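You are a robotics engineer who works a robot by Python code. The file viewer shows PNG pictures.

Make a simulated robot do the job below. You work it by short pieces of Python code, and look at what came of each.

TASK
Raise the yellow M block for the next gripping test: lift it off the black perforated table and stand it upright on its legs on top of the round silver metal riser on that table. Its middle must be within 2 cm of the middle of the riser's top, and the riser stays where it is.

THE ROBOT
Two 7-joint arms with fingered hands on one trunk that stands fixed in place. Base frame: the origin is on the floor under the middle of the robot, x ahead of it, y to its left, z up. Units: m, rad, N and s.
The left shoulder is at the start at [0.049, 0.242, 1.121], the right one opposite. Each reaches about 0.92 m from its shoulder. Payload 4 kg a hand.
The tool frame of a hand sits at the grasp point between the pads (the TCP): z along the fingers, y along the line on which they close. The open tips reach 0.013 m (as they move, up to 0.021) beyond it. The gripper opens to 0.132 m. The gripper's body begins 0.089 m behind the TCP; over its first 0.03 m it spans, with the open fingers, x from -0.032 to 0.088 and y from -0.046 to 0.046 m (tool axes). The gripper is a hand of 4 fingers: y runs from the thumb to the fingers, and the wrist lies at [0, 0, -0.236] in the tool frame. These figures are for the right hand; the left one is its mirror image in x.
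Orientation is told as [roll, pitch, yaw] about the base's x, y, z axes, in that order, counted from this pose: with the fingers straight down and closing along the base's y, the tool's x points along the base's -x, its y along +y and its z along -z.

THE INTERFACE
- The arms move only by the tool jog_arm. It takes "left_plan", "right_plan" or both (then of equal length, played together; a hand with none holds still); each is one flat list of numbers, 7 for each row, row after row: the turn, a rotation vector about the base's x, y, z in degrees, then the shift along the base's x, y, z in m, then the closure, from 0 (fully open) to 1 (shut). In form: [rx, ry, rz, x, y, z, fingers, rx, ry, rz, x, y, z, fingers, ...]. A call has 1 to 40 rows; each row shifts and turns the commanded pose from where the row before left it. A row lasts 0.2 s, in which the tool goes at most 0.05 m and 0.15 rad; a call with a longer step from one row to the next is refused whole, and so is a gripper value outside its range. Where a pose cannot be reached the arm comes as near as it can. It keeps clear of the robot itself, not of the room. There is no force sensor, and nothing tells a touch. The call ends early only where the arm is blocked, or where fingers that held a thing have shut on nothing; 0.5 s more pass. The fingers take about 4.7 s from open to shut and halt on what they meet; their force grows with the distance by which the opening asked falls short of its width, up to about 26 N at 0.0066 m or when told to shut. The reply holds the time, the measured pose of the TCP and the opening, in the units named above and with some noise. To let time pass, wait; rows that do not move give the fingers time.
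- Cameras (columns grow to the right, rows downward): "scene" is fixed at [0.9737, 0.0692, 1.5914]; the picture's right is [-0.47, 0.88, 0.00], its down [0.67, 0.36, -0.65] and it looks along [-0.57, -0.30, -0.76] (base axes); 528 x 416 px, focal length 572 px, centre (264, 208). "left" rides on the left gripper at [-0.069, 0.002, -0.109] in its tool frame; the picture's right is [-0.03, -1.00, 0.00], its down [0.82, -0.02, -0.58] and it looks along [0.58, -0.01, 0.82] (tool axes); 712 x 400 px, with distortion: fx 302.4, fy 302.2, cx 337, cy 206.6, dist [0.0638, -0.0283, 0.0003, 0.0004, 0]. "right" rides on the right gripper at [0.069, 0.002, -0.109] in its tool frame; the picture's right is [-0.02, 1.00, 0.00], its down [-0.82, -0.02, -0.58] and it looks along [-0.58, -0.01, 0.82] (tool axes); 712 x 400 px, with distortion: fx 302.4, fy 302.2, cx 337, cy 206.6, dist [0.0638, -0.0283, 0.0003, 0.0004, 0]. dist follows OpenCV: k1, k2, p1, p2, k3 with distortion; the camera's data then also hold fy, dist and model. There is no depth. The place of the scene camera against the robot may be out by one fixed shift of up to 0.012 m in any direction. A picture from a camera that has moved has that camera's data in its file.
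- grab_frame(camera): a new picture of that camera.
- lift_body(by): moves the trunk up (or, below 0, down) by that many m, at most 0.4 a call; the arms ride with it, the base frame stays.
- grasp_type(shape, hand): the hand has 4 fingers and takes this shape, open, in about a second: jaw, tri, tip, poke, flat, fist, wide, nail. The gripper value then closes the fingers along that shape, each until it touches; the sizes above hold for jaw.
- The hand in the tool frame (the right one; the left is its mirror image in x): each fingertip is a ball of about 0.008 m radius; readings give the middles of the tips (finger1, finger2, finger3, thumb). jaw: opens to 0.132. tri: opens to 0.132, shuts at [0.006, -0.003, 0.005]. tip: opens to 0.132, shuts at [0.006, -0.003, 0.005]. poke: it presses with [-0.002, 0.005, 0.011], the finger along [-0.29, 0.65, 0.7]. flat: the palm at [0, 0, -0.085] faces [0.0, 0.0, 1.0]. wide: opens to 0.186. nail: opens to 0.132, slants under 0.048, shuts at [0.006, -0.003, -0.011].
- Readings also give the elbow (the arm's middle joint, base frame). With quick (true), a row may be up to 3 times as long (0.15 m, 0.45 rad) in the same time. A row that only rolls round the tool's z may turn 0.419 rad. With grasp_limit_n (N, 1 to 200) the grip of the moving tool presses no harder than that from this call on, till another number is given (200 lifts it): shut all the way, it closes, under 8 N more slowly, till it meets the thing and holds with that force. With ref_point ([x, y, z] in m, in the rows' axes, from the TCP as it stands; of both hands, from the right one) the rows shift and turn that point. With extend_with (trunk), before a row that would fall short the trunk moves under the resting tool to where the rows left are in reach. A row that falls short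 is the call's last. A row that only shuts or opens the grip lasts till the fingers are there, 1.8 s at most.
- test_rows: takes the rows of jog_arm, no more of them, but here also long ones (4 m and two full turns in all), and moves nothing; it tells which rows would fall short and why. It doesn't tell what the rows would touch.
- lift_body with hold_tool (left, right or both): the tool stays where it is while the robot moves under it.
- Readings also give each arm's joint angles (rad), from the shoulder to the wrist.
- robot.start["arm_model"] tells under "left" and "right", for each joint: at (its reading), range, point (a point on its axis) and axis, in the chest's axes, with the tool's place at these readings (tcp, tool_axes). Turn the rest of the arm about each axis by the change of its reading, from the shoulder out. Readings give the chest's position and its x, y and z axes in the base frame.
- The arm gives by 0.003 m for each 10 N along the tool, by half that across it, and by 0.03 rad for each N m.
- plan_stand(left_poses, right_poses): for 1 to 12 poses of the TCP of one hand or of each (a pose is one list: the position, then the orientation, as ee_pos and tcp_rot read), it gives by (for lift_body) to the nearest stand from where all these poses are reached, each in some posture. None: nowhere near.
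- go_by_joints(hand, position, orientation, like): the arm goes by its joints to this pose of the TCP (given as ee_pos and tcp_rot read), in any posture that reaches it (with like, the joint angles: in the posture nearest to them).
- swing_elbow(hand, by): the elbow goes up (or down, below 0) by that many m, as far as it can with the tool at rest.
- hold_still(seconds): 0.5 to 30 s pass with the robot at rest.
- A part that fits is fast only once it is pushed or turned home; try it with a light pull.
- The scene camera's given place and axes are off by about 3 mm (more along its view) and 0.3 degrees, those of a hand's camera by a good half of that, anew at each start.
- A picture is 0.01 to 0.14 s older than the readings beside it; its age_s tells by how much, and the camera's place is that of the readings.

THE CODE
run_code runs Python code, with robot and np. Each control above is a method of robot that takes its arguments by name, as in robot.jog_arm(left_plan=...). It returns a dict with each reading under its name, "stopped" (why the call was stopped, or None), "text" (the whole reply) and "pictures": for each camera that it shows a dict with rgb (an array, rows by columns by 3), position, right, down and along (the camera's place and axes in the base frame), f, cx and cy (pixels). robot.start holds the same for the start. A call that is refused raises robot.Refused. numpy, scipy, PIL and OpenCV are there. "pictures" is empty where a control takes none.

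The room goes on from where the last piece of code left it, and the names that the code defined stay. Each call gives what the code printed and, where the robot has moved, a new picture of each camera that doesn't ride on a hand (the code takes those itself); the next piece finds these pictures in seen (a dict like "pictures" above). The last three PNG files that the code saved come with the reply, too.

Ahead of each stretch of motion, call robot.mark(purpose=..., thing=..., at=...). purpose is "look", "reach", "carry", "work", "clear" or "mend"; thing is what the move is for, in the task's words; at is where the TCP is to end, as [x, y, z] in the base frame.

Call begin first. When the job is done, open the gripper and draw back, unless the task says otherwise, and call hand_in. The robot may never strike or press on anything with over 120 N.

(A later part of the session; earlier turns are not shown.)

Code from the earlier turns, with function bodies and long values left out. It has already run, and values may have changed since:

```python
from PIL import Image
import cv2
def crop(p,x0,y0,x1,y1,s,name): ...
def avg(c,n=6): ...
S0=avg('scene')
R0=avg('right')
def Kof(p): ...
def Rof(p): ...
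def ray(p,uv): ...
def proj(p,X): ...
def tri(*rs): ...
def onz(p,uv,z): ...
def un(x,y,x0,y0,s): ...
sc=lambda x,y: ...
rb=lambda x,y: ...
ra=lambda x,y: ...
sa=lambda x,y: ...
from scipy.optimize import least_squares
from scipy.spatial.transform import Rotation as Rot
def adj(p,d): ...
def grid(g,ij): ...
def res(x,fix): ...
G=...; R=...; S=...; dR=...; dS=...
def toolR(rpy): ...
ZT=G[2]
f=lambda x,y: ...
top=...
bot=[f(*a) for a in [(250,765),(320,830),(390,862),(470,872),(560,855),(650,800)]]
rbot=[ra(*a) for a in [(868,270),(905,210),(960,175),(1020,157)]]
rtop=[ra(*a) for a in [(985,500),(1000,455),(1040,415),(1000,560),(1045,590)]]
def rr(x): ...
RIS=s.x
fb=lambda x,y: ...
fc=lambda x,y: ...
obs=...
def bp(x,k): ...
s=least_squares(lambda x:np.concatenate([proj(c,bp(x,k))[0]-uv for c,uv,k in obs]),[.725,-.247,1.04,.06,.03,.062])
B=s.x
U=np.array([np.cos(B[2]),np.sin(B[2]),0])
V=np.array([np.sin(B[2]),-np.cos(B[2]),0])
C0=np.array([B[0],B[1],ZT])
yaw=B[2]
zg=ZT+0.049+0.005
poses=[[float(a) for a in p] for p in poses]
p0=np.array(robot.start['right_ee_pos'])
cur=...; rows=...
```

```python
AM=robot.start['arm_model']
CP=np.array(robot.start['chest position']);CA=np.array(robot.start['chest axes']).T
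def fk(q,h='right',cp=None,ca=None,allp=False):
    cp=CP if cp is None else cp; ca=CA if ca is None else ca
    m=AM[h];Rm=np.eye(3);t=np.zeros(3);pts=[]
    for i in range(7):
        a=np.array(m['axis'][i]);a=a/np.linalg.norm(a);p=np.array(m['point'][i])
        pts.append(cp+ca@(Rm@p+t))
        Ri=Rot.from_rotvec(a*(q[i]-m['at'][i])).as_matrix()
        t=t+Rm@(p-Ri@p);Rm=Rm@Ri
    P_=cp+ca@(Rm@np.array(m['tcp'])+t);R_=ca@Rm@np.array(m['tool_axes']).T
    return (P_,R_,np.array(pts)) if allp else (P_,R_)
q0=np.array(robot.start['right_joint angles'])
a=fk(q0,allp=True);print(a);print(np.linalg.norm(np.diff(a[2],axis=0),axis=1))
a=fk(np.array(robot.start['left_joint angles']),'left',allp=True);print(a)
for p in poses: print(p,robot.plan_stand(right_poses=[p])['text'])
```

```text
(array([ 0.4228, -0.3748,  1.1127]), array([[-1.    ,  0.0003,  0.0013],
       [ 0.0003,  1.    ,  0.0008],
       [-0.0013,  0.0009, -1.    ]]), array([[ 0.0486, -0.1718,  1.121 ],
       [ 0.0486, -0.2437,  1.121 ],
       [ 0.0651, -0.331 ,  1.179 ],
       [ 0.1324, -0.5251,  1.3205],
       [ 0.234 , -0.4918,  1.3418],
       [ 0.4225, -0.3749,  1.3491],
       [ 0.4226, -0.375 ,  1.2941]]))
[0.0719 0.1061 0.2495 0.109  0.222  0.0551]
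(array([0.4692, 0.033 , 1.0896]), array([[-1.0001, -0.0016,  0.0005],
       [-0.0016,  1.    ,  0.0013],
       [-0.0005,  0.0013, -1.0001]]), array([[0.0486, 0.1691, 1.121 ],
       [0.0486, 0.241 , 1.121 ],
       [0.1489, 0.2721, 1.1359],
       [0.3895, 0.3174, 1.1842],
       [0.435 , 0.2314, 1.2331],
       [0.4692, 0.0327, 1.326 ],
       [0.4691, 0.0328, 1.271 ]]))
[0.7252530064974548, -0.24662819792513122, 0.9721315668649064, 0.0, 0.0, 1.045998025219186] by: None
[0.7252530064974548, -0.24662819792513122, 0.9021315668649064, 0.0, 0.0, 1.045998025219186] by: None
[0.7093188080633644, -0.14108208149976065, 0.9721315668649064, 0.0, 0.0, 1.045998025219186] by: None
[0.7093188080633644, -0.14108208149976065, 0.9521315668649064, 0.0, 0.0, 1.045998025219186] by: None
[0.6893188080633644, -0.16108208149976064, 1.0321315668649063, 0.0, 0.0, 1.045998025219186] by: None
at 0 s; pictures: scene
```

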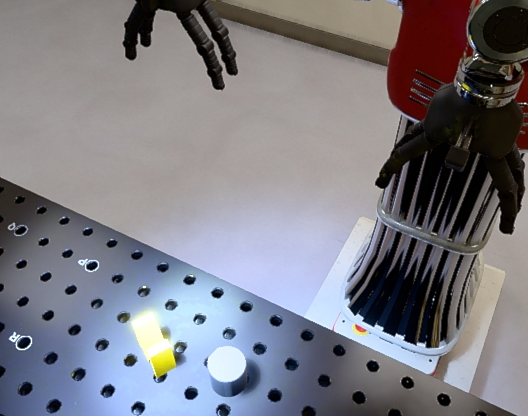

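```python
rng=np.array(AM['right']['range'])
def Rg(t,s=0):
    t=np.radians(t);y=-V;z=np.array([0,0,-1.])*np.cos(t)+U*np.sin(t);M=np.array([np.cross(y,z),y,z]).T
    return Rot.from_rotvec(-U*np.radians(s)).as_matrix()@M
def rpy(M): return Rot.from_matrix(M@np.diag([-1,1,-1.])).as_euler('xyz')
def ik(p,M,q,cp=None,mar=0.03):
    def r(x):
        P_,R_=fk(x,cp=cp);return np.r_[(P_-p)*1000,Rot.from_matrix(R_@M.T).as_rotvec()*200,(x-q)*.05]
    s=least_squares(r,np.clip(q,rng[:,0]+mar+1e-3,rng[:,1]-mar-1e-3),bounds=(rng[:,0]+mar,rng[:,1]-mar));return s.x,np.linalg.norm(s.fun[:6])
M0=toolR(robot.start['right_tcp_rot'])
for t in(15,20,25,30,35,40,45,50):
    M=Rg(t);g=np.array([B[0],B[1],ZT+.048]);pl=np.array([RIS[0],RIS[1],ZT+.098])
    way=[g-M[:,2]*.07,g,g+[0,0,.07],pl+[0,0,.02],pl,pl-M[:,2]*.08]
    print('t',t)
    for w in (way[1],way[2],way[3]):
        q,e=ik(w,M,q0);print('  ',q.round(2),round(e,1))
    rows=[];cur=p0
    for i,p in enumerate(way):
        rows+=[*(np.degrees(Rot.from_matrix(M@M0.T).as_rotvec()) if i==0 else (0,0,0)),*(p-cur),0.4];cur=p
    print('  ',robot.test_rows(right_plan=[float(a) for a in rows])['text'].split('\n')[0])
    print('  ',robot.plan_stand(right_poses=[[float(a) for a in (*w,*rpy(M))] for w in way])['text'])
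```

```text
t 15
   [-1.12  2.54  0.93  1.2   2.16 -0.94 -2.24] 37.8
   [-1.12  2.54  1.12  1.11  2.08 -1.15 -2.22] 30.2
   [-1.12  2.54  1.19  1.37  1.96 -1.02 -1.94] 53.3
   right hand would fall short: row 1, 2, 3, 4, 5, 6 (row 1: joint 1, 2 at its end (1 is at the shoulder); short by 0.023 m and 0.07 rad; another posture of the arm reaches the last pose; with extend_with the robot looks for a place from which the rows are in reach)
   by: -0.1
t 20
   [-1.12  2.54  0.9   1.18  2.26 -0.89 -2.31] 29.2
   [-1.12  2.54  1.09  1.09  2.17 -1.11 -2.28] 20.9
   [-1.12  2.54  1.17  1.35  2.01 -0.97 -1.98] 42.3
   right hand would fall short: row 2, 3, 4, 5, 6 (row 2: joint 1, 2 at its end (1 is at the shoulder); short by 0.071 m and 0.0 rad; another posture of the arm reaches the last pose; with extend_with the robot looks for a place from which the rows are in reach)
   by: -0.1
t 25
   [-1.12  2.54  0.86  1.16  2.39 -0.85 -2.41] 21.5
   [-1.12  2.54  1.06  1.06  2.27 -1.07 -2.35] 12.2
   [-1.12  2.54  1.15  1.34  2.07 -0.92 -2.03] 31.8
   right hand would fall short: row 2, 3, 4, 5, 6 (row 2: joint 1, 2 at its end (1 is at the shoulder); short by 0.033 m and 0.0 rad; another posture of the arm reaches the last pose; with extend_with the robot looks for a place from which the rows are in reach)
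   by: -0.1
t 30
   [-1.12  2.54  0.81  1.14  2.53 -0.8  -2.52] 14.8
   [-1.12  2.54  1.01  1.03  2.39 -1.03 -2.44] 4.3
   [-1.12  2.54  1.12  1.32  2.15 -0.86 -2.09] 21.7
   right hand would fall short: row 2, 4, 5 (row 2: joint 1, 2 at its end (1 is at the shoulder); short by 0.011 m and 0.0 rad; another posture of the arm reaches the last pose; with extend_with the robot looks for a place from which the rows are in reach)
   by: -0.1
t 35
   [-1.12  2.54  0.76  1.13  2.7  -0.77 -2.66] 9.2
   [-1.12  2.52  0.98  1.04  2.5  -0.98 -2.52] 0.0
   [-1.12  2.54  1.09  1.31  2.25 -0.8  -2.17] 12.4
   right hand would fall short: row 5 (row 5: joint 1, 2 at its end (1 is at the shoulder); short by 0.02 m and 0.0 rad; another posture of the arm reaches the last pose; with extend_with the robot looks for a place from which the rows are in reach)
   by: -0.1
t 40
   [-1.12  2.53  0.72  1.12  2.83 -0.73 -2.76] 7.0
   [-1.12  2.48  0.96  1.08  2.6  -0.91 -2.6 ] 0.0
   [-1.12  2.54  1.05  1.29  2.37 -0.75 -2.28] 3.9
   every row is in reach
   by: -0.1
t 45
   [-1.12  2.48  0.76  1.2   2.83 -0.66 -2.78] 15.2
   [-1.12  2.45  0.93  1.11  2.72 -0.85 -2.69] 0.0
   [-1.12  2.52  1.01  1.3   2.51 -0.67 -2.4 ] 0.0
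   right hand would fall short: row 2 (row 2: joint 1, 5 at its end (1 is at the shoulder); short by 0.013 m and 0.0 rad; another posture of the arm reaches the last pose; with extend_with the robot looks for a place from which the rows are in reach)
   by: -0.2
t 50
   [-1.12  2.43  0.78  1.26  2.83 -0.59 -2.8 ] 24.9
   [-1.12  2.41  0.91  1.14  2.83 -0.79 -2.8 ] 1.9
   [-1.12  2.49  0.98  1.34  2.65 -0.59 -2.53] 0.0
   right hand would fall short: row 2, 3 (row 2: joint 1, 5 at its end (1 is at the shoulder); short by 0.048 m and 0.0 rad; another posture of the arm reaches the last pose; with extend_with the robot looks for a place from which the rows are in reach)
   by: -0.2
at 0 s; pictures: scene
```

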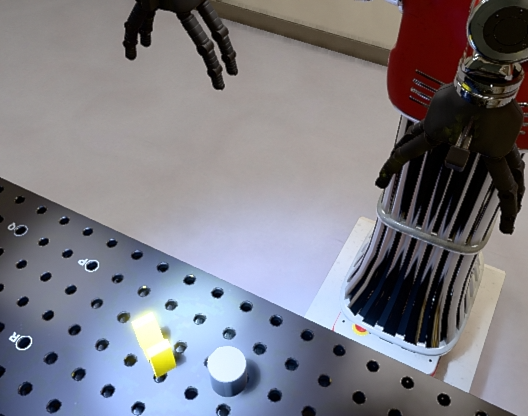

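```python
from scipy.optimize import minimize
def bestmargin(p,M,cp):
    q,e=ik(p,M,q0,cp=cp,mar=0.0)
    def eq(x):
        P_,R_=fk(x[:7],cp=cp);return np.r_[(P_-p)*5,Rot.from_matrix(R_@M.T).as_rotvec()]
    s=minimize(lambda x:-x[7],np.r_[q,0],constraints=[{'type':'eq','fun':eq},{'type':'ineq','fun':lambda x:np.r_[x[:7]-rng[:,0]-x[7],rng[:,1]-x[:7]-x[7],x[1]-1.7]}],method='SLSQP')
    return s.x
for by in(-.1,-.15,-.2):
  for t in(20,25,30,35):
    M=Rg(t);g=np.array([B[0],B[1],ZT+.048]);pl=np.array([RIS[0],RIS[1],ZT+.098])
    o=[bestmargin(w,M,CP+[0,0,by]) for w in (g,g+[0,0,.07],pl+[0,0,.02],pl)]
    print(by,t,[round(x[7],2) for x in o],o[0][:7].round(2),o[3][:7].round(2))
```

```text
-0.1 20 [np.float64(-0.07), np.float64(-0.14), np.float64(-0.21), np.float64(-0.19)] [-1.23  2.64  1.36  0.83  2.02 -1.38 -2.32] [-1.23  2.76  1.57  0.91  1.86 -1.47 -2.07]
-0.1 25 [np.float64(-0.02), np.float64(-0.07), np.float64(-0.14), np.float64(-0.12)] [-1.18  2.59  1.23  0.9   2.18 -1.26 -2.36] [-1.23  2.69  1.57  1.    1.89 -1.38 -2.06]
-0.1 30 [np.float64(0.02), np.float64(-0.0), np.float64(-0.07), np.float64(-0.06)] [-1.14  2.55  1.13  0.96  2.32 -1.15 -2.41] [-1.21  2.63  1.5   1.08  1.98 -1.25 -2.07]
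-0.1 35 [np.float64(0.05), np.float64(0.04), np.float64(-0.02), np.float64(-0.01)] [-1.1   2.51  1.04  1.02  2.46 -1.05 -2.48] [-1.16  2.58  1.38  1.15  2.11 -1.11 -2.11]
-0.15 20 [np.float64(-0.11), np.float64(-0.25), np.float64(-0.28), np.float64(-0.25)] [-1.23  2.68  1.57  0.73  1.87 -1.53 -2.32] [-1.15  2.81  1.57  0.79  1.9  -1.55 -2.11]
-0.15 25 [np.float64(-0.05), np.float64(-0.14), np.float64(-0.2), np.float64(-0.17)] [-1.2   2.61  1.46  0.82  2.02 -1.42 -2.32] [-1.16  2.74  1.57  0.9   1.93 -1.46 -2.09]
-0.15 30 [np.float64(0.01), np.float64(-0.07), np.float64(-0.12), np.float64(-0.1)] [-1.14  2.56  1.31  0.9   2.19 -1.29 -2.36] [-1.17  2.67  1.57  0.99  1.97 -1.36 -2.08]
-0.15 35 [np.float64(0.05), np.float64(0.0), np.float64(-0.06), np.float64(-0.04)] [-1.1   2.51  1.2   0.96  2.34 -1.18 -2.41] [-1.18  2.6   1.57  1.07  2.   -1.27 -2.07]
-0.2 20 [np.float64(-0.19), np.float64(-377621088011.37), np.float64(-0.4), np.float64(-0.34)] [-1.16  2.76  1.57  0.57  1.89 -1.63 -2.37] [-1.08  2.91  1.57  0.59  1.92 -1.64 -2.19]
-0.2 25 [np.float64(-0.11), np.float64(-24.24), np.float64(-0.28), np.float64(-0.24)] [-1.17  2.67  1.57  0.69  1.95 -1.55 -2.34] [-1.09  2.81  1.57  0.74  1.97 -1.55 -2.14]
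-0.2 30 [np.float64(-0.04), np.float64(-0.18), np.float64(-0.2), np.float64(-0.16)] [-1.18  2.6   1.57  0.79  2.01 -1.47 -2.33] [-1.09  2.73  1.57  0.86  2.01 -1.45 -2.11]
-0.2 35 [np.float64(0.02), np.float64(-0.09), np.float64(-0.12), np.float64(-0.09)] [-1.13  2.54  1.42  0.87  2.18 -1.34 -2.36] [-1.11  2.66  1.57  0.96  2.05 -1.35 -2.1 ]
at 0 s; pictures: none, as the robot has not moved
```

```python
for t in(15,20,25,30):
    M=Rg(t);g=np.array([B[0],B[1],ZT+.050]);pl=np.array([RIS[0],RIS[1],ZT+.10])
    pre=g+np.array([0,0,.10])-U*.02
    print('t',t)
    for seed in ([1.6,.7,-1.5,1,2.2,-1.3,-1.9],[1.3,.6,-1.0,1,1.6,-1.5,-1.9],[1.6,.7,-1.5,1,-1,1.3,1.2]):
        q=np.array(seed)
        for w in (pre,g,g+[0,0,.07],pl+[0,0,.02],pl):
            q,e=ik(w,M,q);print('  ',q.round(2),round(e,1),fk(q,allp=True)[2][3].round(2))
        print()
```

```text
t 15
   [ 1.89  0.5  -1.67  0.82  1.88 -1.5  -2.3 ] 0.0 [ 0.37 -0.39  1.18]
   [ 1.74  0.48 -1.69  0.82  1.85 -1.34 -2.3 ] 0.0 [ 0.38 -0.38  1.14]
   [ 1.84  0.46 -1.68  0.78  1.87 -1.45 -2.3 ] 0.0 [ 0.38 -0.37  1.17]
   [ 1.85  0.36 -1.69  0.92  1.85 -1.39 -2.07] 0.0 [ 0.39 -0.34  1.17]
   [ 1.82  0.37 -1.69  0.94  1.84 -1.36 -2.06] 0.0 [ 0.39 -0.34  1.17]

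   [ 1.68  0.47 -1.12  0.82  1.43 -1.69 -2.28] 0.0 [ 0.38 -0.38  1.13]
   [ 1.53  0.45 -1.15  0.82  1.4  -1.54 -2.29] 0.0 [ 0.38 -0.37  1.08]
   [ 1.64  0.43 -1.13  0.78  1.41 -1.64 -2.29] 0.0 [ 0.38 -0.36  1.12]
   [ 1.62  0.33 -1.15  0.92  1.4  -1.62 -2.06] 0.0 [ 0.39 -0.33  1.11]
   [ 1.59  0.34 -1.15  0.94  1.39 -1.6  -2.05] 0.0 [ 0.39 -0.33  1.1 ]

   [ 1.88  0.5  -1.65  0.82 -1.28  1.5   0.84] 0.0 [ 0.37 -0.39  1.18]
   [ 1.73  0.48 -1.67  0.82 -1.31  1.34  0.84] 0.0 [ 0.38 -0.38  1.13]
   [ 1.83  0.46 -1.66  0.78 -1.29  1.46  0.84] 0.0 [ 0.38 -0.37  1.17]
   [ 1.84  0.36 -1.67  0.92 -1.31  1.4   1.08] 0.0 [ 0.39 -0.34  1.17]
   [ 1.82  0.37 -1.67  0.94 -1.32  1.37  1.08] 0.0 [ 0.39 -0.34  1.16]

t 20
   [ 1.86  0.57 -1.63  0.89  1.89 -1.44 -2.29] 0.0 [ 0.36 -0.41  1.18]
   [ 1.71  0.54 -1.65  0.89  1.86 -1.27 -2.31] 0.0 [ 0.37 -0.4   1.13]
   [ 1.82  0.53 -1.63  0.86  1.88 -1.39 -2.29] 0.0 [ 0.37 -0.39  1.16]
   [ 1.83  0.43 -1.65  1.01  1.85 -1.32 -2.05] 0.0 [ 0.38 -0.36  1.17]
   [ 1.8   0.44 -1.66  1.03  1.84 -1.28 -2.05] 0.0 [ 0.38 -0.37  1.16]

   [ 1.64  0.52 -1.07  0.89  1.46 -1.65 -2.27] 0.0 [ 0.37 -0.4   1.12]
   [ 1.49  0.5  -1.1   0.89  1.43 -1.49 -2.29] 0.0 [ 0.37 -0.39  1.07]
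   [ 1.6   0.48 -1.08  0.86  1.45 -1.59 -2.27] 0.0 [ 0.37 -0.38  1.11]
   [ 1.58  0.39 -1.11  1.01  1.42 -1.57 -2.04] 0.0 [ 0.39 -0.35  1.1 ]
   [ 1.55  0.39 -1.11  1.03  1.41 -1.54 -2.04] 0.0 [ 0.38 -0.35  1.09]

   [ 1.86  0.57 -1.61  0.89 -1.26  1.44  0.85] 0.0 [ 0.36 -0.41  1.17]
   [ 1.71  0.54 -1.63  0.89 -1.29  1.28  0.84] 0.0 [ 0.37 -0.4   1.13]
   [ 1.81  0.53 -1.61  0.86 -1.27  1.39  0.85] 0.0 [ 0.37 -0.39  1.16]
   [ 1.82  0.43 -1.63  1.01 -1.3   1.33  1.09] 0.0 [ 0.38 -0.36  1.17]
   [ 1.79  0.44 -1.64  1.03 -1.31  1.29  1.09] 0.0 [ 0.38 -0.37  1.16]

t 25
   [ 1.84  0.63 -1.58  0.96  1.91 -1.37 -2.29] 0.0 [ 0.35 -0.43  1.17]
   [ 1.69  0.6  -1.61  0.95  1.88 -1.21 -2.32] 0.0 [ 0.36 -0.42  1.12]
   [ 1.79  0.59 -1.59  0.93  1.9  -1.32 -2.3 ] 0.0 [ 0.36 -0.41  1.15]
   [ 1.81  0.49 -1.62  1.09  1.86 -1.24 -2.05] 0.0 [ 0.37 -0.38  1.16]
   [ 1.78  0.5  -1.62  1.1   1.85 -1.21 -2.05] 0.0 [ 0.37 -0.39  1.15]

   [ 1.59  0.57 -1.02  0.96  1.5  -1.6  -2.26] 0.0 [ 0.36 -0.41  1.11]
   [ 1.45  0.55 -1.05  0.95  1.46 -1.44 -2.3 ] 0.0 [ 0.36 -0.4   1.06]
   [ 1.56  0.53 -1.04  0.93  1.48 -1.54 -2.27] 0.0 [ 0.37 -0.4   1.1 ]
   [ 1.54  0.44 -1.07  1.09  1.43 -1.5  -2.03] 0.0 [ 0.38 -0.37  1.09]
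   [ 1.51  0.44 -1.07  1.1   1.42 -1.48 -2.03] 0.0 [ 0.38 -0.37  1.08]

   [ 1.83  0.63 -1.56  0.96 -1.24  1.38  0.85] 0.0 [ 0.35 -0.43  1.16]
   [ 1.68  0.6  -1.59  0.95 -1.27  1.22  0.82] 0.0 [ 0.36 -0.42  1.12]
   [ 1.78  0.59 -1.57  0.93 -1.25  1.33  0.85] 0.0 [ 0.36 -0.41  1.15]
   [ 1.8   0.49 -1.6   1.09 -1.3   1.25  1.09] 0.0 [ 0.37 -0.38  1.16]
   [ 1.77  0.5  -1.61  1.1  -1.31  1.22  1.09] 0.0 [ 0.37 -0.39  1.15]

t 30
   [ 1.8   0.68 -1.54  1.01  1.94 -1.31 -2.3 ] 0.0 [ 0.34 -0.44  1.16]
   [ 1.65  0.65 -1.56  1.    1.91 -1.15 -2.35] 0.0 [ 0.35 -0.43  1.11]
   [ 1.76  0.64 -1.55  0.99  1.93 -1.26 -2.31] 0.0 [ 0.35 -0.43  1.14]
   [ 1.77  0.55 -1.58  1.15  1.86 -1.17 -2.05] 0.0 [ 0.36 -0.4   1.15]
   [ 1.75  0.56 -1.59  1.16  1.85 -1.13 -2.06] 0.0 [ 0.36 -0.4   1.14]

   [ 1.55  0.61 -0.97  1.01  1.53 -1.54 -2.27] 0.0 [ 0.35 -0.43  1.1 ]
   [ 1.4   0.59 -1.    1.    1.49 -1.38 -2.31] 0.0 [ 0.35 -0.42  1.05]
   [ 1.51  0.58 -0.99  0.99  1.51 -1.49 -2.28] 0.0 [ 0.36 -0.42  1.08]
   [ 1.49  0.48 -1.02  1.15  1.45 -1.44 -2.03] 0.0 [ 0.37 -0.39  1.08]
   [ 1.46  0.49 -1.03  1.16  1.44 -1.41 -2.04] 0.0 [ 0.37 -0.39  1.06]

   [ 1.79  0.68 -1.52  1.01 -1.22  1.32  0.84] 0.0 [ 0.34 -0.44  1.15]
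   [ 1.64  0.65 -1.55  1.   -1.24  1.16  0.8 ] 0.0 [ 0.35 -0.43  1.11]
   [ 1.75  0.64 -1.53  0.99 -1.23  1.27  0.83] 0.0 [ 0.35 -0.43  1.14]
   [ 1.77  0.55 -1.56  1.16 -1.29  1.17  1.09] 0.0 [ 0.36 -0.4   1.15]
   [ 1.74  0.56 -1.57  1.16 -1.3   1.14  1.09] 0.0 [ 0.36 -0.4   1.14]
at 0 s; pictures: none, as the robot has not moved
```

```python
T=20;M=Rg(T)
tipc=C0+U*.002+[0,0,.048]
gp=tipc-M[:,2]*.005
pre=gp-M[:,2]*.10
print(gp,pre,rpy(M))
for seed in ([1.6,.7,-1.5,1,2.2,-1.3,-1.9],[1.3,.6,-1.0,1,1.6,-1.5,-1.9],[1.2,.5,-.6,1,1.3,-1.6,-1.9]):
    q,e=ik(pre,M,np.array(seed));print(q.round(2),e)
    for s_ in np.linspace(0,1,11):
        a=fk(q0+(q-q0)*s_,allp=True);print('   ',a[0].round(3),a[1][:,2].round(2),a[2][3].round(2))
```

```text
[ 0.7254 -0.2464  0.9008] [ 0.7083 -0.276   0.9948] [ 0.     -0.3491  1.046 ]
[ 1.86  0.61 -1.62  0.94  1.89 -1.43 -2.29] 1.0627766792141032e-05
    [ 0.423 -0.375  1.113] [ 0.  0. -1.] [ 0.13 -0.53  1.32]
    [ 0.425 -0.449  1.111] [ 0.1   0.13 -0.99] [ 0.09 -0.56  1.28]
    [ 0.426 -0.505  1.087] [ 0.18  0.26 -0.95] [ 0.07 -0.58  1.23]
    [ 0.436 -0.535  1.045] [ 0.24  0.38 -0.89] [ 0.06 -0.59  1.17]
    [ 0.46  -0.536  0.996] [ 0.26  0.49 -0.83] [ 0.08 -0.6   1.12]
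    [ 0.498 -0.511  0.953] [ 0.25  0.57 -0.78] [ 0.12 -0.59  1.08]
    [ 0.544 -0.464  0.924] [ 0.21  0.63 -0.75] [ 0.17 -0.57  1.06]
    [ 0.59  -0.407  0.913] [ 0.16  0.63 -0.76] [ 0.23 -0.54  1.06]
    [ 0.634 -0.351  0.921] [ 0.11  0.58 -0.81] [ 0.28 -0.51  1.08]
    [ 0.673 -0.305  0.947] [ 0.11  0.47 -0.88] [ 0.32 -0.47  1.12]
    [ 0.708 -0.276  0.995] [ 0.17  0.3  -0.94] [ 0.35 -0.42  1.17]
[ 1.62  0.56 -1.06  0.94  1.47 -1.65 -2.27] 1.2838902618702377e-05
    [ 0.423 -0.375  1.113] [ 0.  0. -1.] [ 0.13 -0.53  1.32]
    [ 0.428 -0.451  1.119] [ 0.12  0.09 -0.99] [ 0.09 -0.56  1.28]
    [ 0.43  -0.513  1.102] [ 0.21  0.19 -0.96] [ 0.07 -0.58  1.23]
    [ 0.437 -0.553  1.066] [ 0.27  0.28 -0.92] [ 0.07 -0.59  1.17]
    [ 0.458 -0.567  1.02 ] [ 0.3   0.36 -0.88] [ 0.08 -0.6   1.12]
    [ 0.492 -0.554  0.976] [ 0.3   0.44 -0.85] [ 0.12 -0.59  1.07]
    [ 0.537 -0.517  0.942] [ 0.27  0.5  -0.82] [ 0.17 -0.57  1.05]
    [ 0.587 -0.463  0.927] [ 0.22  0.52 -0.82] [ 0.22 -0.54  1.03]
    [ 0.634 -0.399  0.931] [ 0.18  0.5  -0.85] [ 0.28 -0.5   1.04]
    [ 0.675 -0.334  0.954] [ 0.15  0.42 -0.89] [ 0.33 -0.46  1.07]
    [ 0.708 -0.276  0.995] [ 0.17  0.3  -0.94] [ 0.36 -0.41  1.12]
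[ 1.51  0.48 -0.74  0.94  1.2  -1.79 -2.3 ] 1.4025023424693317e-05
    [ 0.423 -0.375  1.113] [ 0.  0. -1.] [ 0.13 -0.53  1.32]
    [ 0.43  -0.453  1.123] [ 0.13  0.08 -0.99] [ 0.09 -0.56  1.28]
    [ 0.432 -0.519  1.11 ] [ 0.23  0.15 -0.96] [ 0.07 -0.58  1.22]
    [ 0.439 -0.565  1.076] [ 0.29  0.22 -0.93] [ 0.07 -0.6   1.17]
    [ 0.457 -0.585  1.031] [ 0.33  0.3  -0.9 ] [ 0.09 -0.6   1.11]
    [ 0.49  -0.577  0.985] [ 0.33  0.37 -0.87] [ 0.12 -0.59  1.06]
    [ 0.535 -0.544  0.949] [ 0.3   0.43 -0.85] [ 0.17 -0.57  1.03]
    [ 0.585 -0.489  0.93 ] [ 0.26  0.46 -0.85] [ 0.22 -0.53  1.02]
    [ 0.635 -0.422  0.932] [ 0.21  0.46 -0.86] [ 0.28 -0.49  1.02]
    [ 0.677 -0.348  0.954] [ 0.17  0.4  -0.9 ] [ 0.33 -0.44  1.05]
    [ 0.708 -0.276  0.995] [ 0.17  0.3  -0.94] [ 0.37 -0.39  1.09]
at 0 s; pictures: none, as the robot has not moved
```

```python
hp=np.array([[sx*.026,sy*.082,.013] for sx in(-1,1) for sy in(-1,1)]+[[.088,.046,-.089],[.088,-.046,-.089]])
def pathinfo(q):
    ps=[];lo=9
    for s_ in np.linspace(0,1,21):
        a=fk(q0+(q-q0)*s_);ps.append(a[0]);H=a[0]+hp@a[1].T;lo=min(lo,H[:,2].min())
    ps=np.array(ps);d=ps[-1]-ps[0];tt=np.clip((ps-ps[0])@d/(d@d),0,1)
    dev=np.linalg.norm(ps-ps[0]-tt[:,None]*d,axis=1).max()
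    return dev,ps[-1,2]-ps[:,2].min(),lo,np.linalg.norm(np.diff(ps,axis=0),axis=1).sum()
out=[]
for back in(.06,.10,.14,.18):
  for side in (0,.05,.1):
   for up in(.07,.10,.13):
    for t in(0,10,20):
      for q3 in(-1.8,-1.4,-1.0):
        p=gp-U*back-V*side+[0,0,up]
        q,e=ik(p,Rg(t),np.array([1.6,.7,q3,1,1.9,-1.4,-2.2]))
        if e<.1:
            pi=pathinfo(q);out.append((back,side,up,t,q3,*pi,pi[3]+np.linalg.norm(p-gp),q))
ok=[o for o in out if o[5]<.195 and o[6]<.047]
print(len(out),len(ok))
for o in sorted(ok,key=lambda o:-o[7])[:25]:print(o[:5],np.round(o[5:10],3),o[10].round(2))
```

```text
324 116
(0.18, 0.1, 0.13, 20, -1.0) [0.147 0.023 0.967 0.397 0.64 ] [ 1.61  1.1  -1.1   1.64  1.74 -1.68 -2.04]
(0.18, 0.1, 0.13, 20, -1.4) [0.146 0.026 0.962 0.398 0.642] [ 1.79  1.13 -1.33  1.64  1.81 -1.59 -2.06]
(0.14, 0.1, 0.13, 20, -1.0) [0.149 0.031 0.956 0.435 0.651] [ 1.63  1.01 -1.12  1.6   1.71 -1.66 -1.99]
(0.18, 0.1, 0.13, 10, -1.0) [0.159 0.036 0.955 0.427 0.671] [ 1.69  1.01 -1.17  1.59  1.66 -1.82 -2.  ]
(0.18, 0.05, 0.13, 20, -1.0) [0.168 0.034 0.955 0.451 0.679] [ 1.65  1.01 -1.13  1.41  1.7  -1.7  -2.18]
(0.18, 0.1, 0.13, 20, -1.8) [0.146 0.03  0.954 0.401 0.644] [ 1.97  1.14 -1.58  1.64  1.88 -1.51 -2.08]
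(0.14, 0.1, 0.13, 20, -1.4) [0.146 0.033 0.951 0.433 0.649] [ 1.8   1.04 -1.35  1.6   1.79 -1.57 -2.01]
(0.18, 0.1, 0.1, 20, -1.0) [0.148 0.014 0.95  0.4   0.629] [ 1.56  1.12 -1.11  1.67  1.72 -1.61 -2.05]
(0.18, 0.1, 0.13, 10, -1.4) [0.156 0.039 0.949 0.426 0.669] [ 1.85  1.03 -1.4   1.59  1.75 -1.73 -2.02]
(0.18, 0.05, 0.13, 20, -1.4) [0.165 0.038 0.947 0.449 0.677] [ 1.8   1.04 -1.36  1.41  1.79 -1.61 -2.2 ]
(0.14, 0.1, 0.13, 20, -1.8) [0.144 0.036 0.945 0.432 0.648] [ 1.97  1.04 -1.59  1.6   1.88 -1.48 -2.03]
(0.1, 0.1, 0.13, 20, -1.0) [0.152 0.039 0.944 0.477 0.669] [ 1.66  0.91 -1.15  1.56  1.68 -1.65 -1.95]
(0.18, 0.1, 0.1, 20, -1.4) [0.148 0.016 0.944 0.402 0.631] [ 1.73  1.15 -1.35  1.67  1.79 -1.53 -2.07]
(0.14, 0.05, 0.13, 20, -1.0) [0.172 0.042 0.943 0.488 0.685] [ 1.67  0.93 -1.15  1.37  1.68 -1.68 -2.14]
(0.14, 0.1, 0.13, 10, -1.0) [0.16  0.045 0.943 0.466 0.682] [ 1.71  0.91 -1.2   1.54  1.65 -1.8  -1.96]
(0.18, 0.1, 0.13, 10, -1.8) [0.154 0.044 0.941 0.426 0.67 ] [ 2.02  1.04 -1.64  1.59  1.83 -1.63 -2.04]
(0.1, 0.1, 0.13, 20, -1.4) [0.149 0.041 0.94  0.472 0.664] [ 1.81  0.94 -1.37  1.56  1.78 -1.55 -1.97]
(0.14, 0.1, 0.1, 20, -1.0) [0.152 0.02  0.939 0.438 0.637] [ 1.58  1.03 -1.13  1.63  1.69 -1.6  -2.  ]
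(0.18, 0.1, 0.1, 10, -1.0) [0.16  0.025 0.939 0.429 0.658] [ 1.63  1.03 -1.18  1.62  1.64 -1.76 -2.01]
(0.18, 0.05, 0.1, 20, -1.0) [0.167 0.023 0.938 0.451 0.663] [ 1.59  1.03 -1.14  1.44  1.69 -1.64 -2.19]
(0.18, 0.05, 0.13, 20, -1.8) [0.162 0.043 0.938 0.449 0.676] [ 1.96  1.05 -1.6   1.41  1.89 -1.52 -2.22]
(0.18, 0.1, 0.1, 20, -1.8) [0.148 0.019 0.938 0.404 0.633] [ 1.92  1.16 -1.6   1.67  1.86 -1.45 -2.09]
(0.14, 0.05, 0.13, 20, -1.4) [0.168 0.045 0.936 0.483 0.681] [ 1.81  0.95 -1.38  1.37  1.78 -1.58 -2.15]
(0.14, 0.1, 0.1, 20, -1.4) [0.15  0.022 0.935 0.436 0.635] [ 1.75  1.06 -1.37  1.63  1.77 -1.51 -2.01]
(0.1, 0.1, 0.13, 20, -1.8) [0.145 0.043 0.935 0.468 0.66 ] [ 1.97  0.95 -1.61  1.56  1.88 -1.45 -1.99]
at 0 s; pictures: none, as the robot has not moved
```

```python
fl=lambda a:[float(x) for x in np.ravel(a)]
w1=gp-U*.14-V*.10+[0,0,.11]
q1,e=ik(w1,M,np.array([1.6,.7,-1.4,1,1.9,-1.4,-2.2]));print(w1,q1,pathinfo(q1))
robot.mark(purpose='reach',thing='yellow M block',at=fl(gp))
r=robot.go_by_joints(hand='right',position=fl(w1),orientation=fl(rpy(M)),like=fl(q1))
print(r['text'])
R1=avg('right');Image.fromarray(R1['rgb']).resize((1424,800),Image.BICUBIC).save('a.png')
```

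```text
[ 0.5687 -0.3174  1.0108] [ 1.762   1.0498 -1.3639  1.6244  1.7794 -1.5289 -2.0125] (np.float64(0.14904473425344367), np.float64(0.025561864008177615), np.float64(0.940764441350627), np.float64(0.4349063544709372))
time: 5.9
left_ee_pos: [0.4696, 0.0328, 1.0877]
left_tcp_rot: [0.001, 0.002, -0.002]
left_gripper_width: 0.1319
left_shape: jaw
left_fingertips: [[-0.018, 0.074, 0.0056], [0.0186, 0.0736, 0.0051], [0.0187, -0.0739, 0.0048], [-0.0185, -0.0739, 0.0049]]
left_joint angles: [1.831, 0.297, -1.166, 1.628, -1.386, 2.005, -0.169]
left_elbow: [0.3916, 0.3174, 1.1835]
right_ee_pos: [0.5696, -0.3172, 1.0092]
right_tcp_rot: [0.0, -0.345, 1.049]
right_gripper_width: 0.132
right_shape: jaw
right_fingertips: [[0.0181, 0.0743, 0.005], [-0.0177, 0.0735, 0.0044], [-0.0184, -0.0738, 0.0046], [0.0184, -0.0741, 0.0051]]
right_joint angles: [1.714, 1.044, -1.293, 1.625, 1.754, -1.564, -2.009]
right_elbow: [0.251, -0.5344, 1.1334]
trunk travel left (down, up): [-0.348, 0.407]
chest position: [0.0299, -0.0015, 1.1215]
chest axes: [[0.9937, -0.0001, -0.1125], [0.0001, 1.0, 0.0001], [0.1125, -0.0001, 0.9937]]
at 6 s; pictures: scene, a.png
```

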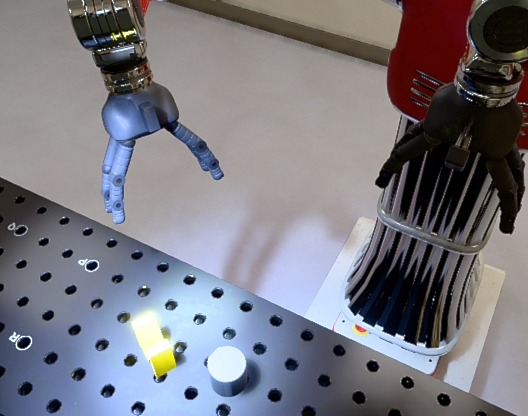

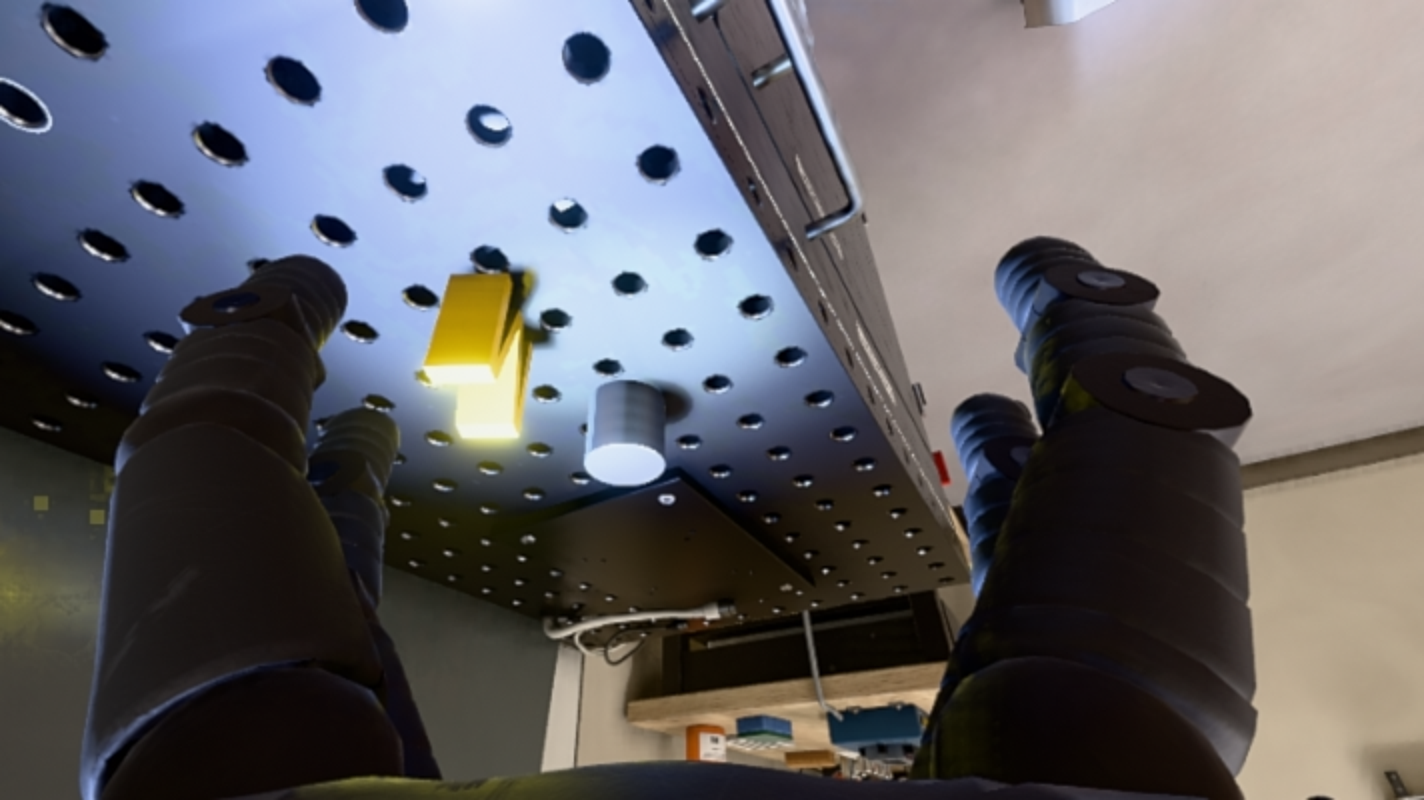

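```python
# hand camera correction in camera frame
def camfix(p,c):
    q=dict(p);Rm=Rof(p);q['position']=np.array(p['position'])+Rm@c[:3];Mx=Rm@Rot.from_rotvec(c[3:]).as_matrix();q['right'],q['down'],q['along']=Mx.T;return q
cR=np.r_[Rof(R0).T@dR[:3],Rof(R0).T@dR[3:]]
prof=np.array([(-29.7,0),(-21.5,0),(-21.5,51),(-4.7,0),(4.7,0),(21.5,51),(21.5,0),(29.7,0),(29.7,61.6),(17.7,61.6),(0,11),(-17.7,61.6),(-29.7,61.6),(-29.7,0)])/1000
def model(c=None,Rb=None):
    c=C0 if c is None else c;Rb=np.array([U,V,[0,0,1]]).T if Rb is None else Rb
    L=[np.array([c+Rb@[u,s*.015,z] for u,z in prof]) for s in(-1,1)]
    return L+[np.array([a,b]) for a,b in zip(*L)]
def circ(c,r,z): a=np.linspace(0,2*np.pi,40);return np.c_[c[0]+r*np.cos(a),c[1]+r*np.sin(a),np.full(40,z)]
def overlay(cam,lines,box,s,name):
    x0,y0,x1,y1=box
    im=np.array(Image.fromarray(cam['rgb'][y0:y1,x0:x1]).resize(((x1-x0)*s,(y1-y0)*s),Image.BICUBIC))
    for L in lines:
        if ((L-cam['position'])@cam['along']).min()<.02: continue
        uv=(proj(cam,L)-[x0,y0]+.5)*s-.5
        if np.abs(uv).max()>5000: continue
        cv2.polylines(im,[np.round(uv*16).astype(np.int32)],False,(255,0,0),1,cv2.LINE_AA,4)
    Image.fromarray(im).save(name)
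def fixed(): return [circ(RIS,.025,ZT),circ(RIS,.025,RIS[3])]+[circ(g,.008,ZT) for g in grid(G,[(i,j) for i in range(-1,4) for j in range(0,9)])]
overlay(camfix(R1,cR),model()+fixed(),(130,10,420,260),5,'a.png')
crop(R1,130,10,420,260,5,'b.png')
S1=adj(avg('scene'),dS);st1=r
```

```text
at 6 s; pictures: a.png, b.png
```

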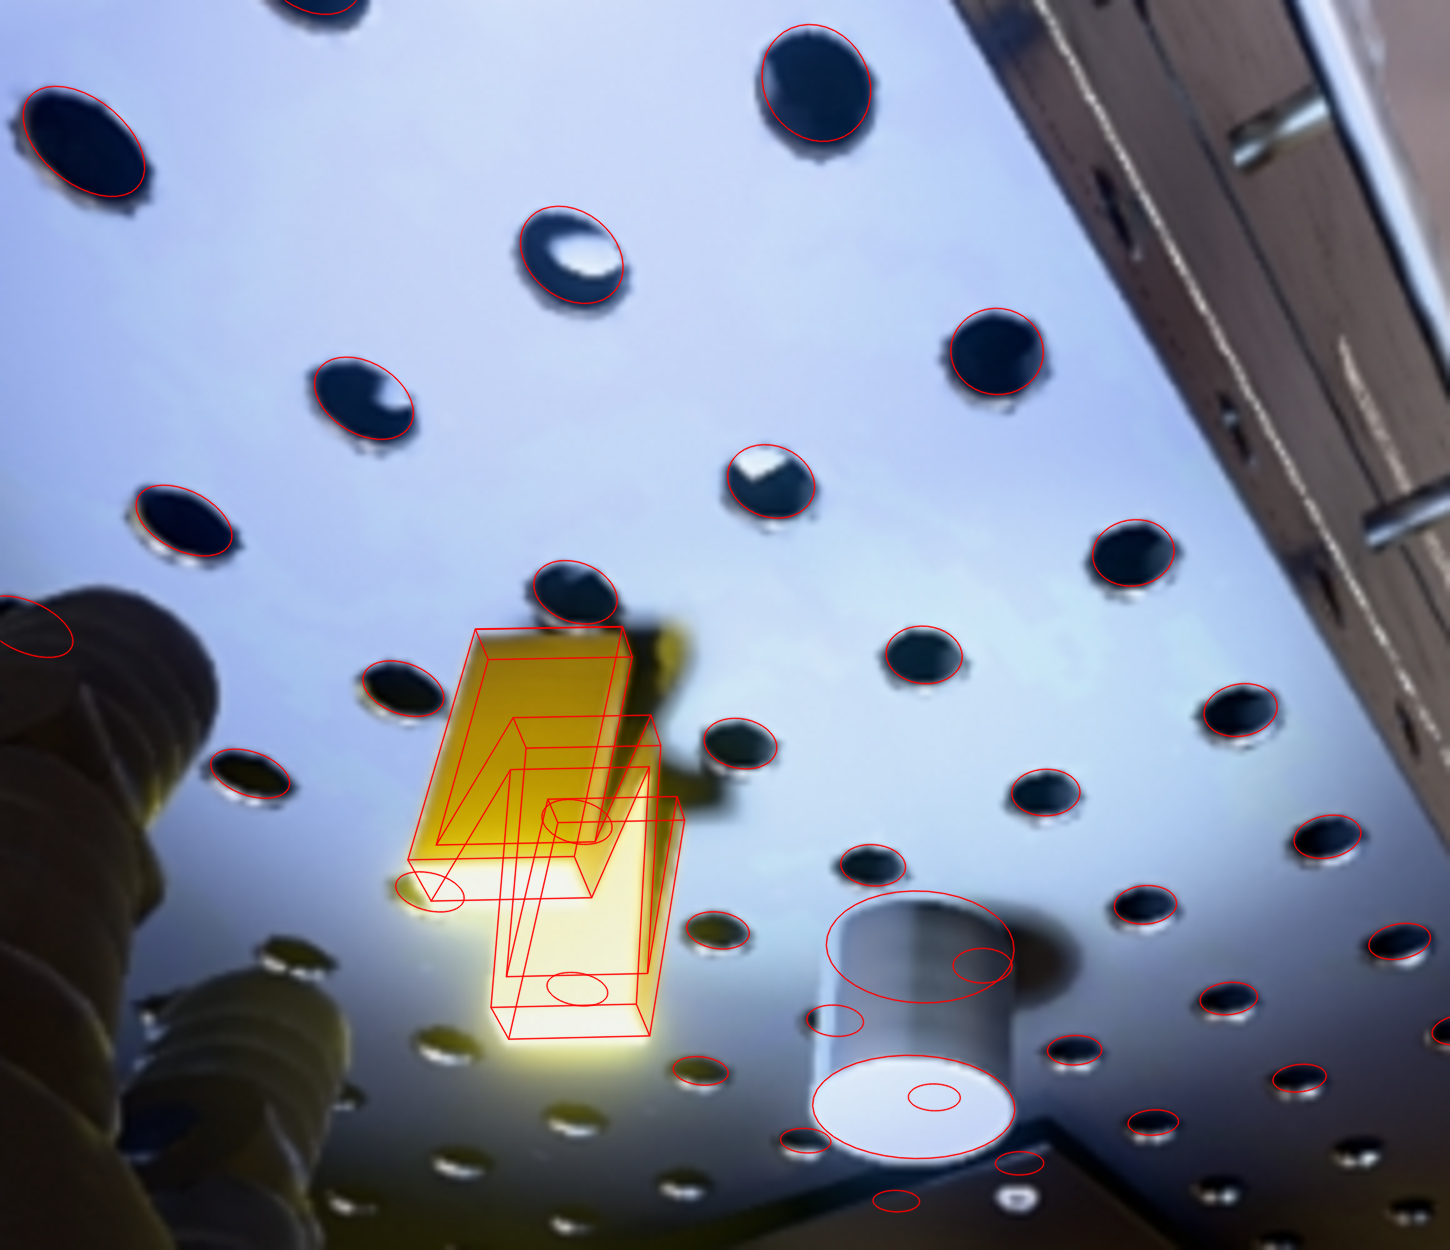

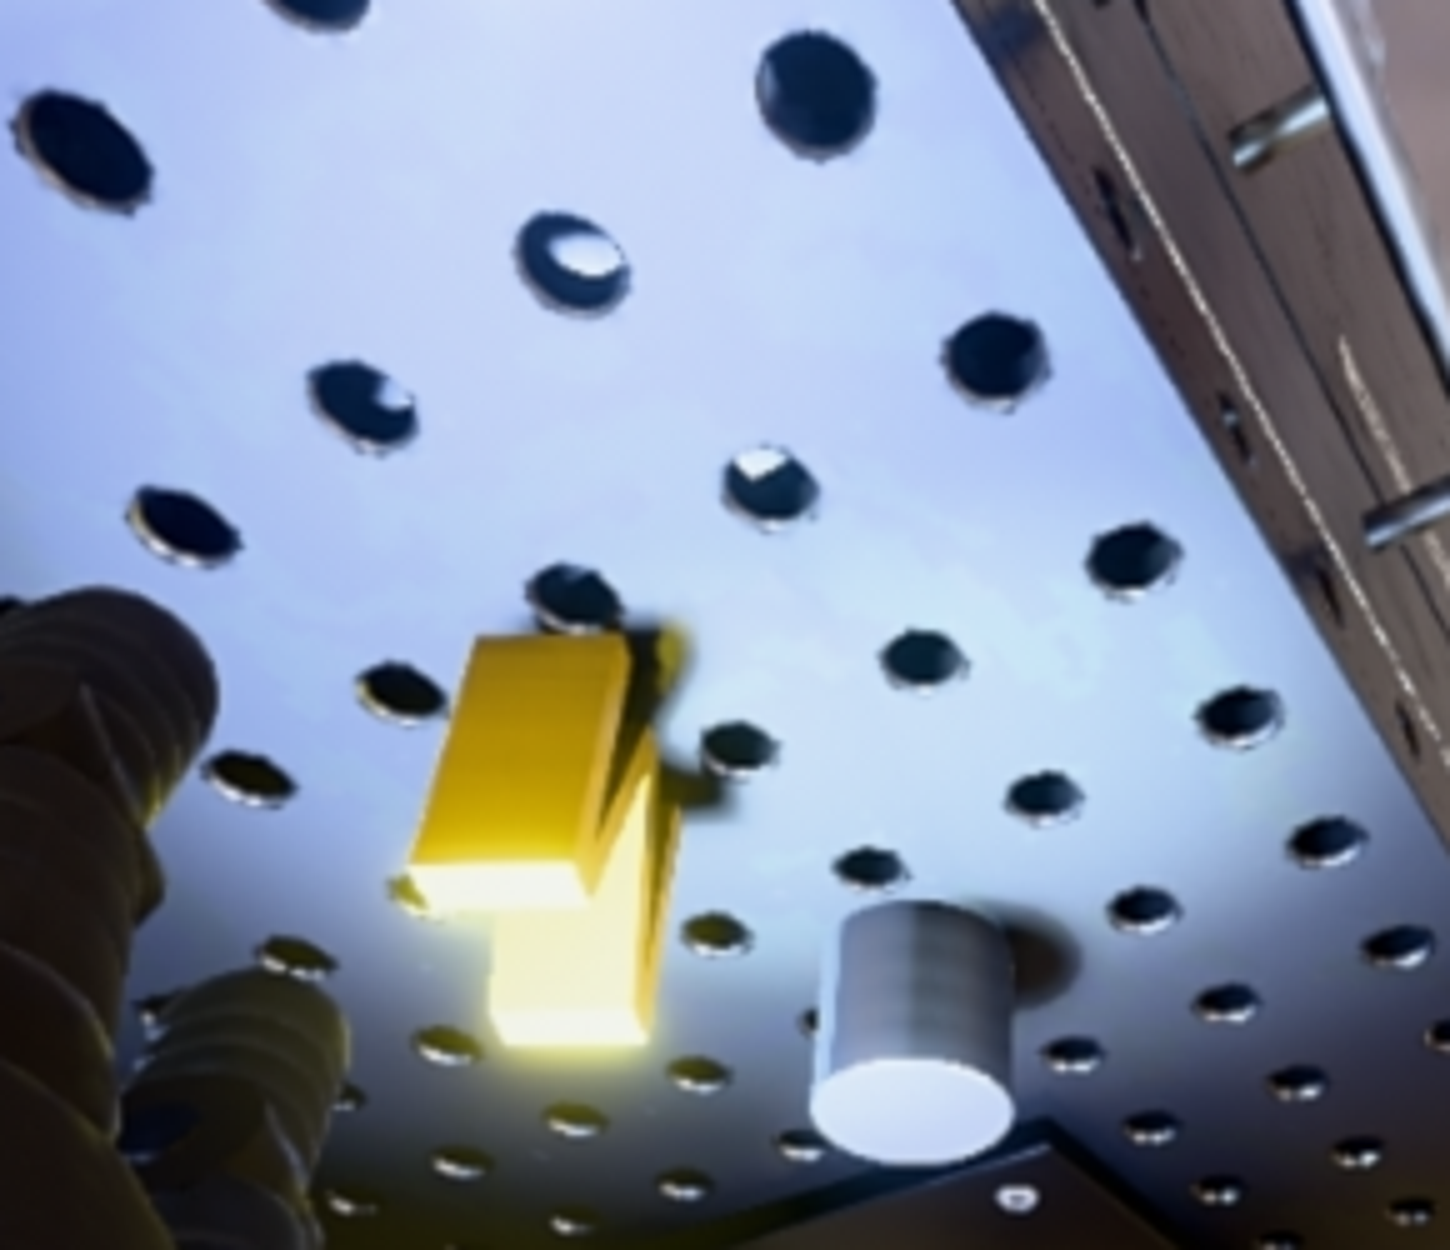

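```python
def bez(Ps,n,ease=True):
    Ps=np.array(Ps);ts=np.linspace(0,1,400);from math import comb
    k=len(Ps)-1;Cv=sum(comb(k,i)*((1-ts)**(k-i)*ts**i)[:,None]*Ps[i] for i in range(k+1))
    sl=np.r_[0,np.cumsum(np.linalg.norm(np.diff(Cv,axis=0),axis=1))]
    s=np.linspace(0,1,n+1);s=(1-np.cos(np.pi*s))/2 if ease else s
    return np.array([np.interp(s*sl[-1],sl,Cv[:,i]) for i in range(3)]).T
def mkrows(path,cl,rot=(0,0,0)):
    d=np.diff(path,axis=0);n=len(d);cl=np.broadcast_to(cl,(n,))
    return fl(np.c_[np.tile(np.array(rot)/n,(n,1)),d,cl])
def show(r):
    print(r['stopped'],*[f"{k}: {r[k]}" for k in ('time','right_ee_pos','right_tcp_rot','right_gripper_width','right_fingertips','right_joint angles','chest position')],sep='\n')
cur=np.array(r['right_ee_pos']);gp2=gp+U*.0006
path=bez([cur,gp2-M[:,2]*.12-V*.02,gp2-M[:,2]*.10,gp2],20)
cl=np.minimum(np.arange(1,21)/15,1)*.55
rot=np.degrees(Rot.from_matrix(M@toolR(r['right_tcp_rot']).T).as_rotvec())
rows=mkrows(path,cl,rot)
tr=robot.test_rows(right_plan=rows)['text'];print(tr)
print(np.c_[(path-C0)@U,(path-C0)@V,path[:,2]-ZT].round(3)[8:])
if tr.startswith('every'):
    robot.mark(purpose='reach',thing='yellow M block',at=fl(gp2))
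    r=robot.jog_arm(right_plan=rows);show(r);print(gp2)
    R2=avg('right');S2=adj(avg('scene'),dS);st2=r
    overlay(camfix(R2,cR),model()+fixed(),(0,0,712,400),2,'a.png')
    overlay(S2,model()+fixed(),(70,250,270,416),6,'b.png')
```

```text
every row is in reach
right fingertips at the last pose, as now bent (base frame): [[0.653, -0.222, 0.892], [0.67, -0.193, 0.904], [0.798, -0.267, 0.904], [0.781, -0.296, 0.892]]
[[-0.078 -0.048  0.159]
 [-0.064 -0.037  0.155]
 [-0.052 -0.025  0.149]
 [-0.04  -0.016  0.139]
 [-0.03  -0.009  0.126]
 [-0.022 -0.005  0.111]
 [-0.016 -0.002  0.097]
 [-0.011 -0.001  0.085]
 [-0.007 -0.     0.074]
 [-0.003 -0.     0.065]
 [-0.001 -0.     0.058]
 [ 0.    -0.     0.054]
 [ 0.001  0.     0.053]]
None
time: 10.8
right_ee_pos: [0.7251, -0.245, 0.9015]
right_tcp_rot: [-0.002, -0.351, 1.042]
right_gripper_width: 0.0594
right_fingertips: [[0.0176, 0.0369, 0.0058], [-0.0177, 0.0364, 0.0045], [-0.018, -0.037, 0.0046], [0.0178, -0.0372, 0.0047]]
right_joint angles: [1.599, 0.541, -1.342, 0.909, 1.621, -1.4, -2.271]
chest position: [0.0299, -0.0005, 1.1193]
[ 0.7257 -0.2459  0.9008]
at 11 s; pictures: scene, a.png, b.png
```

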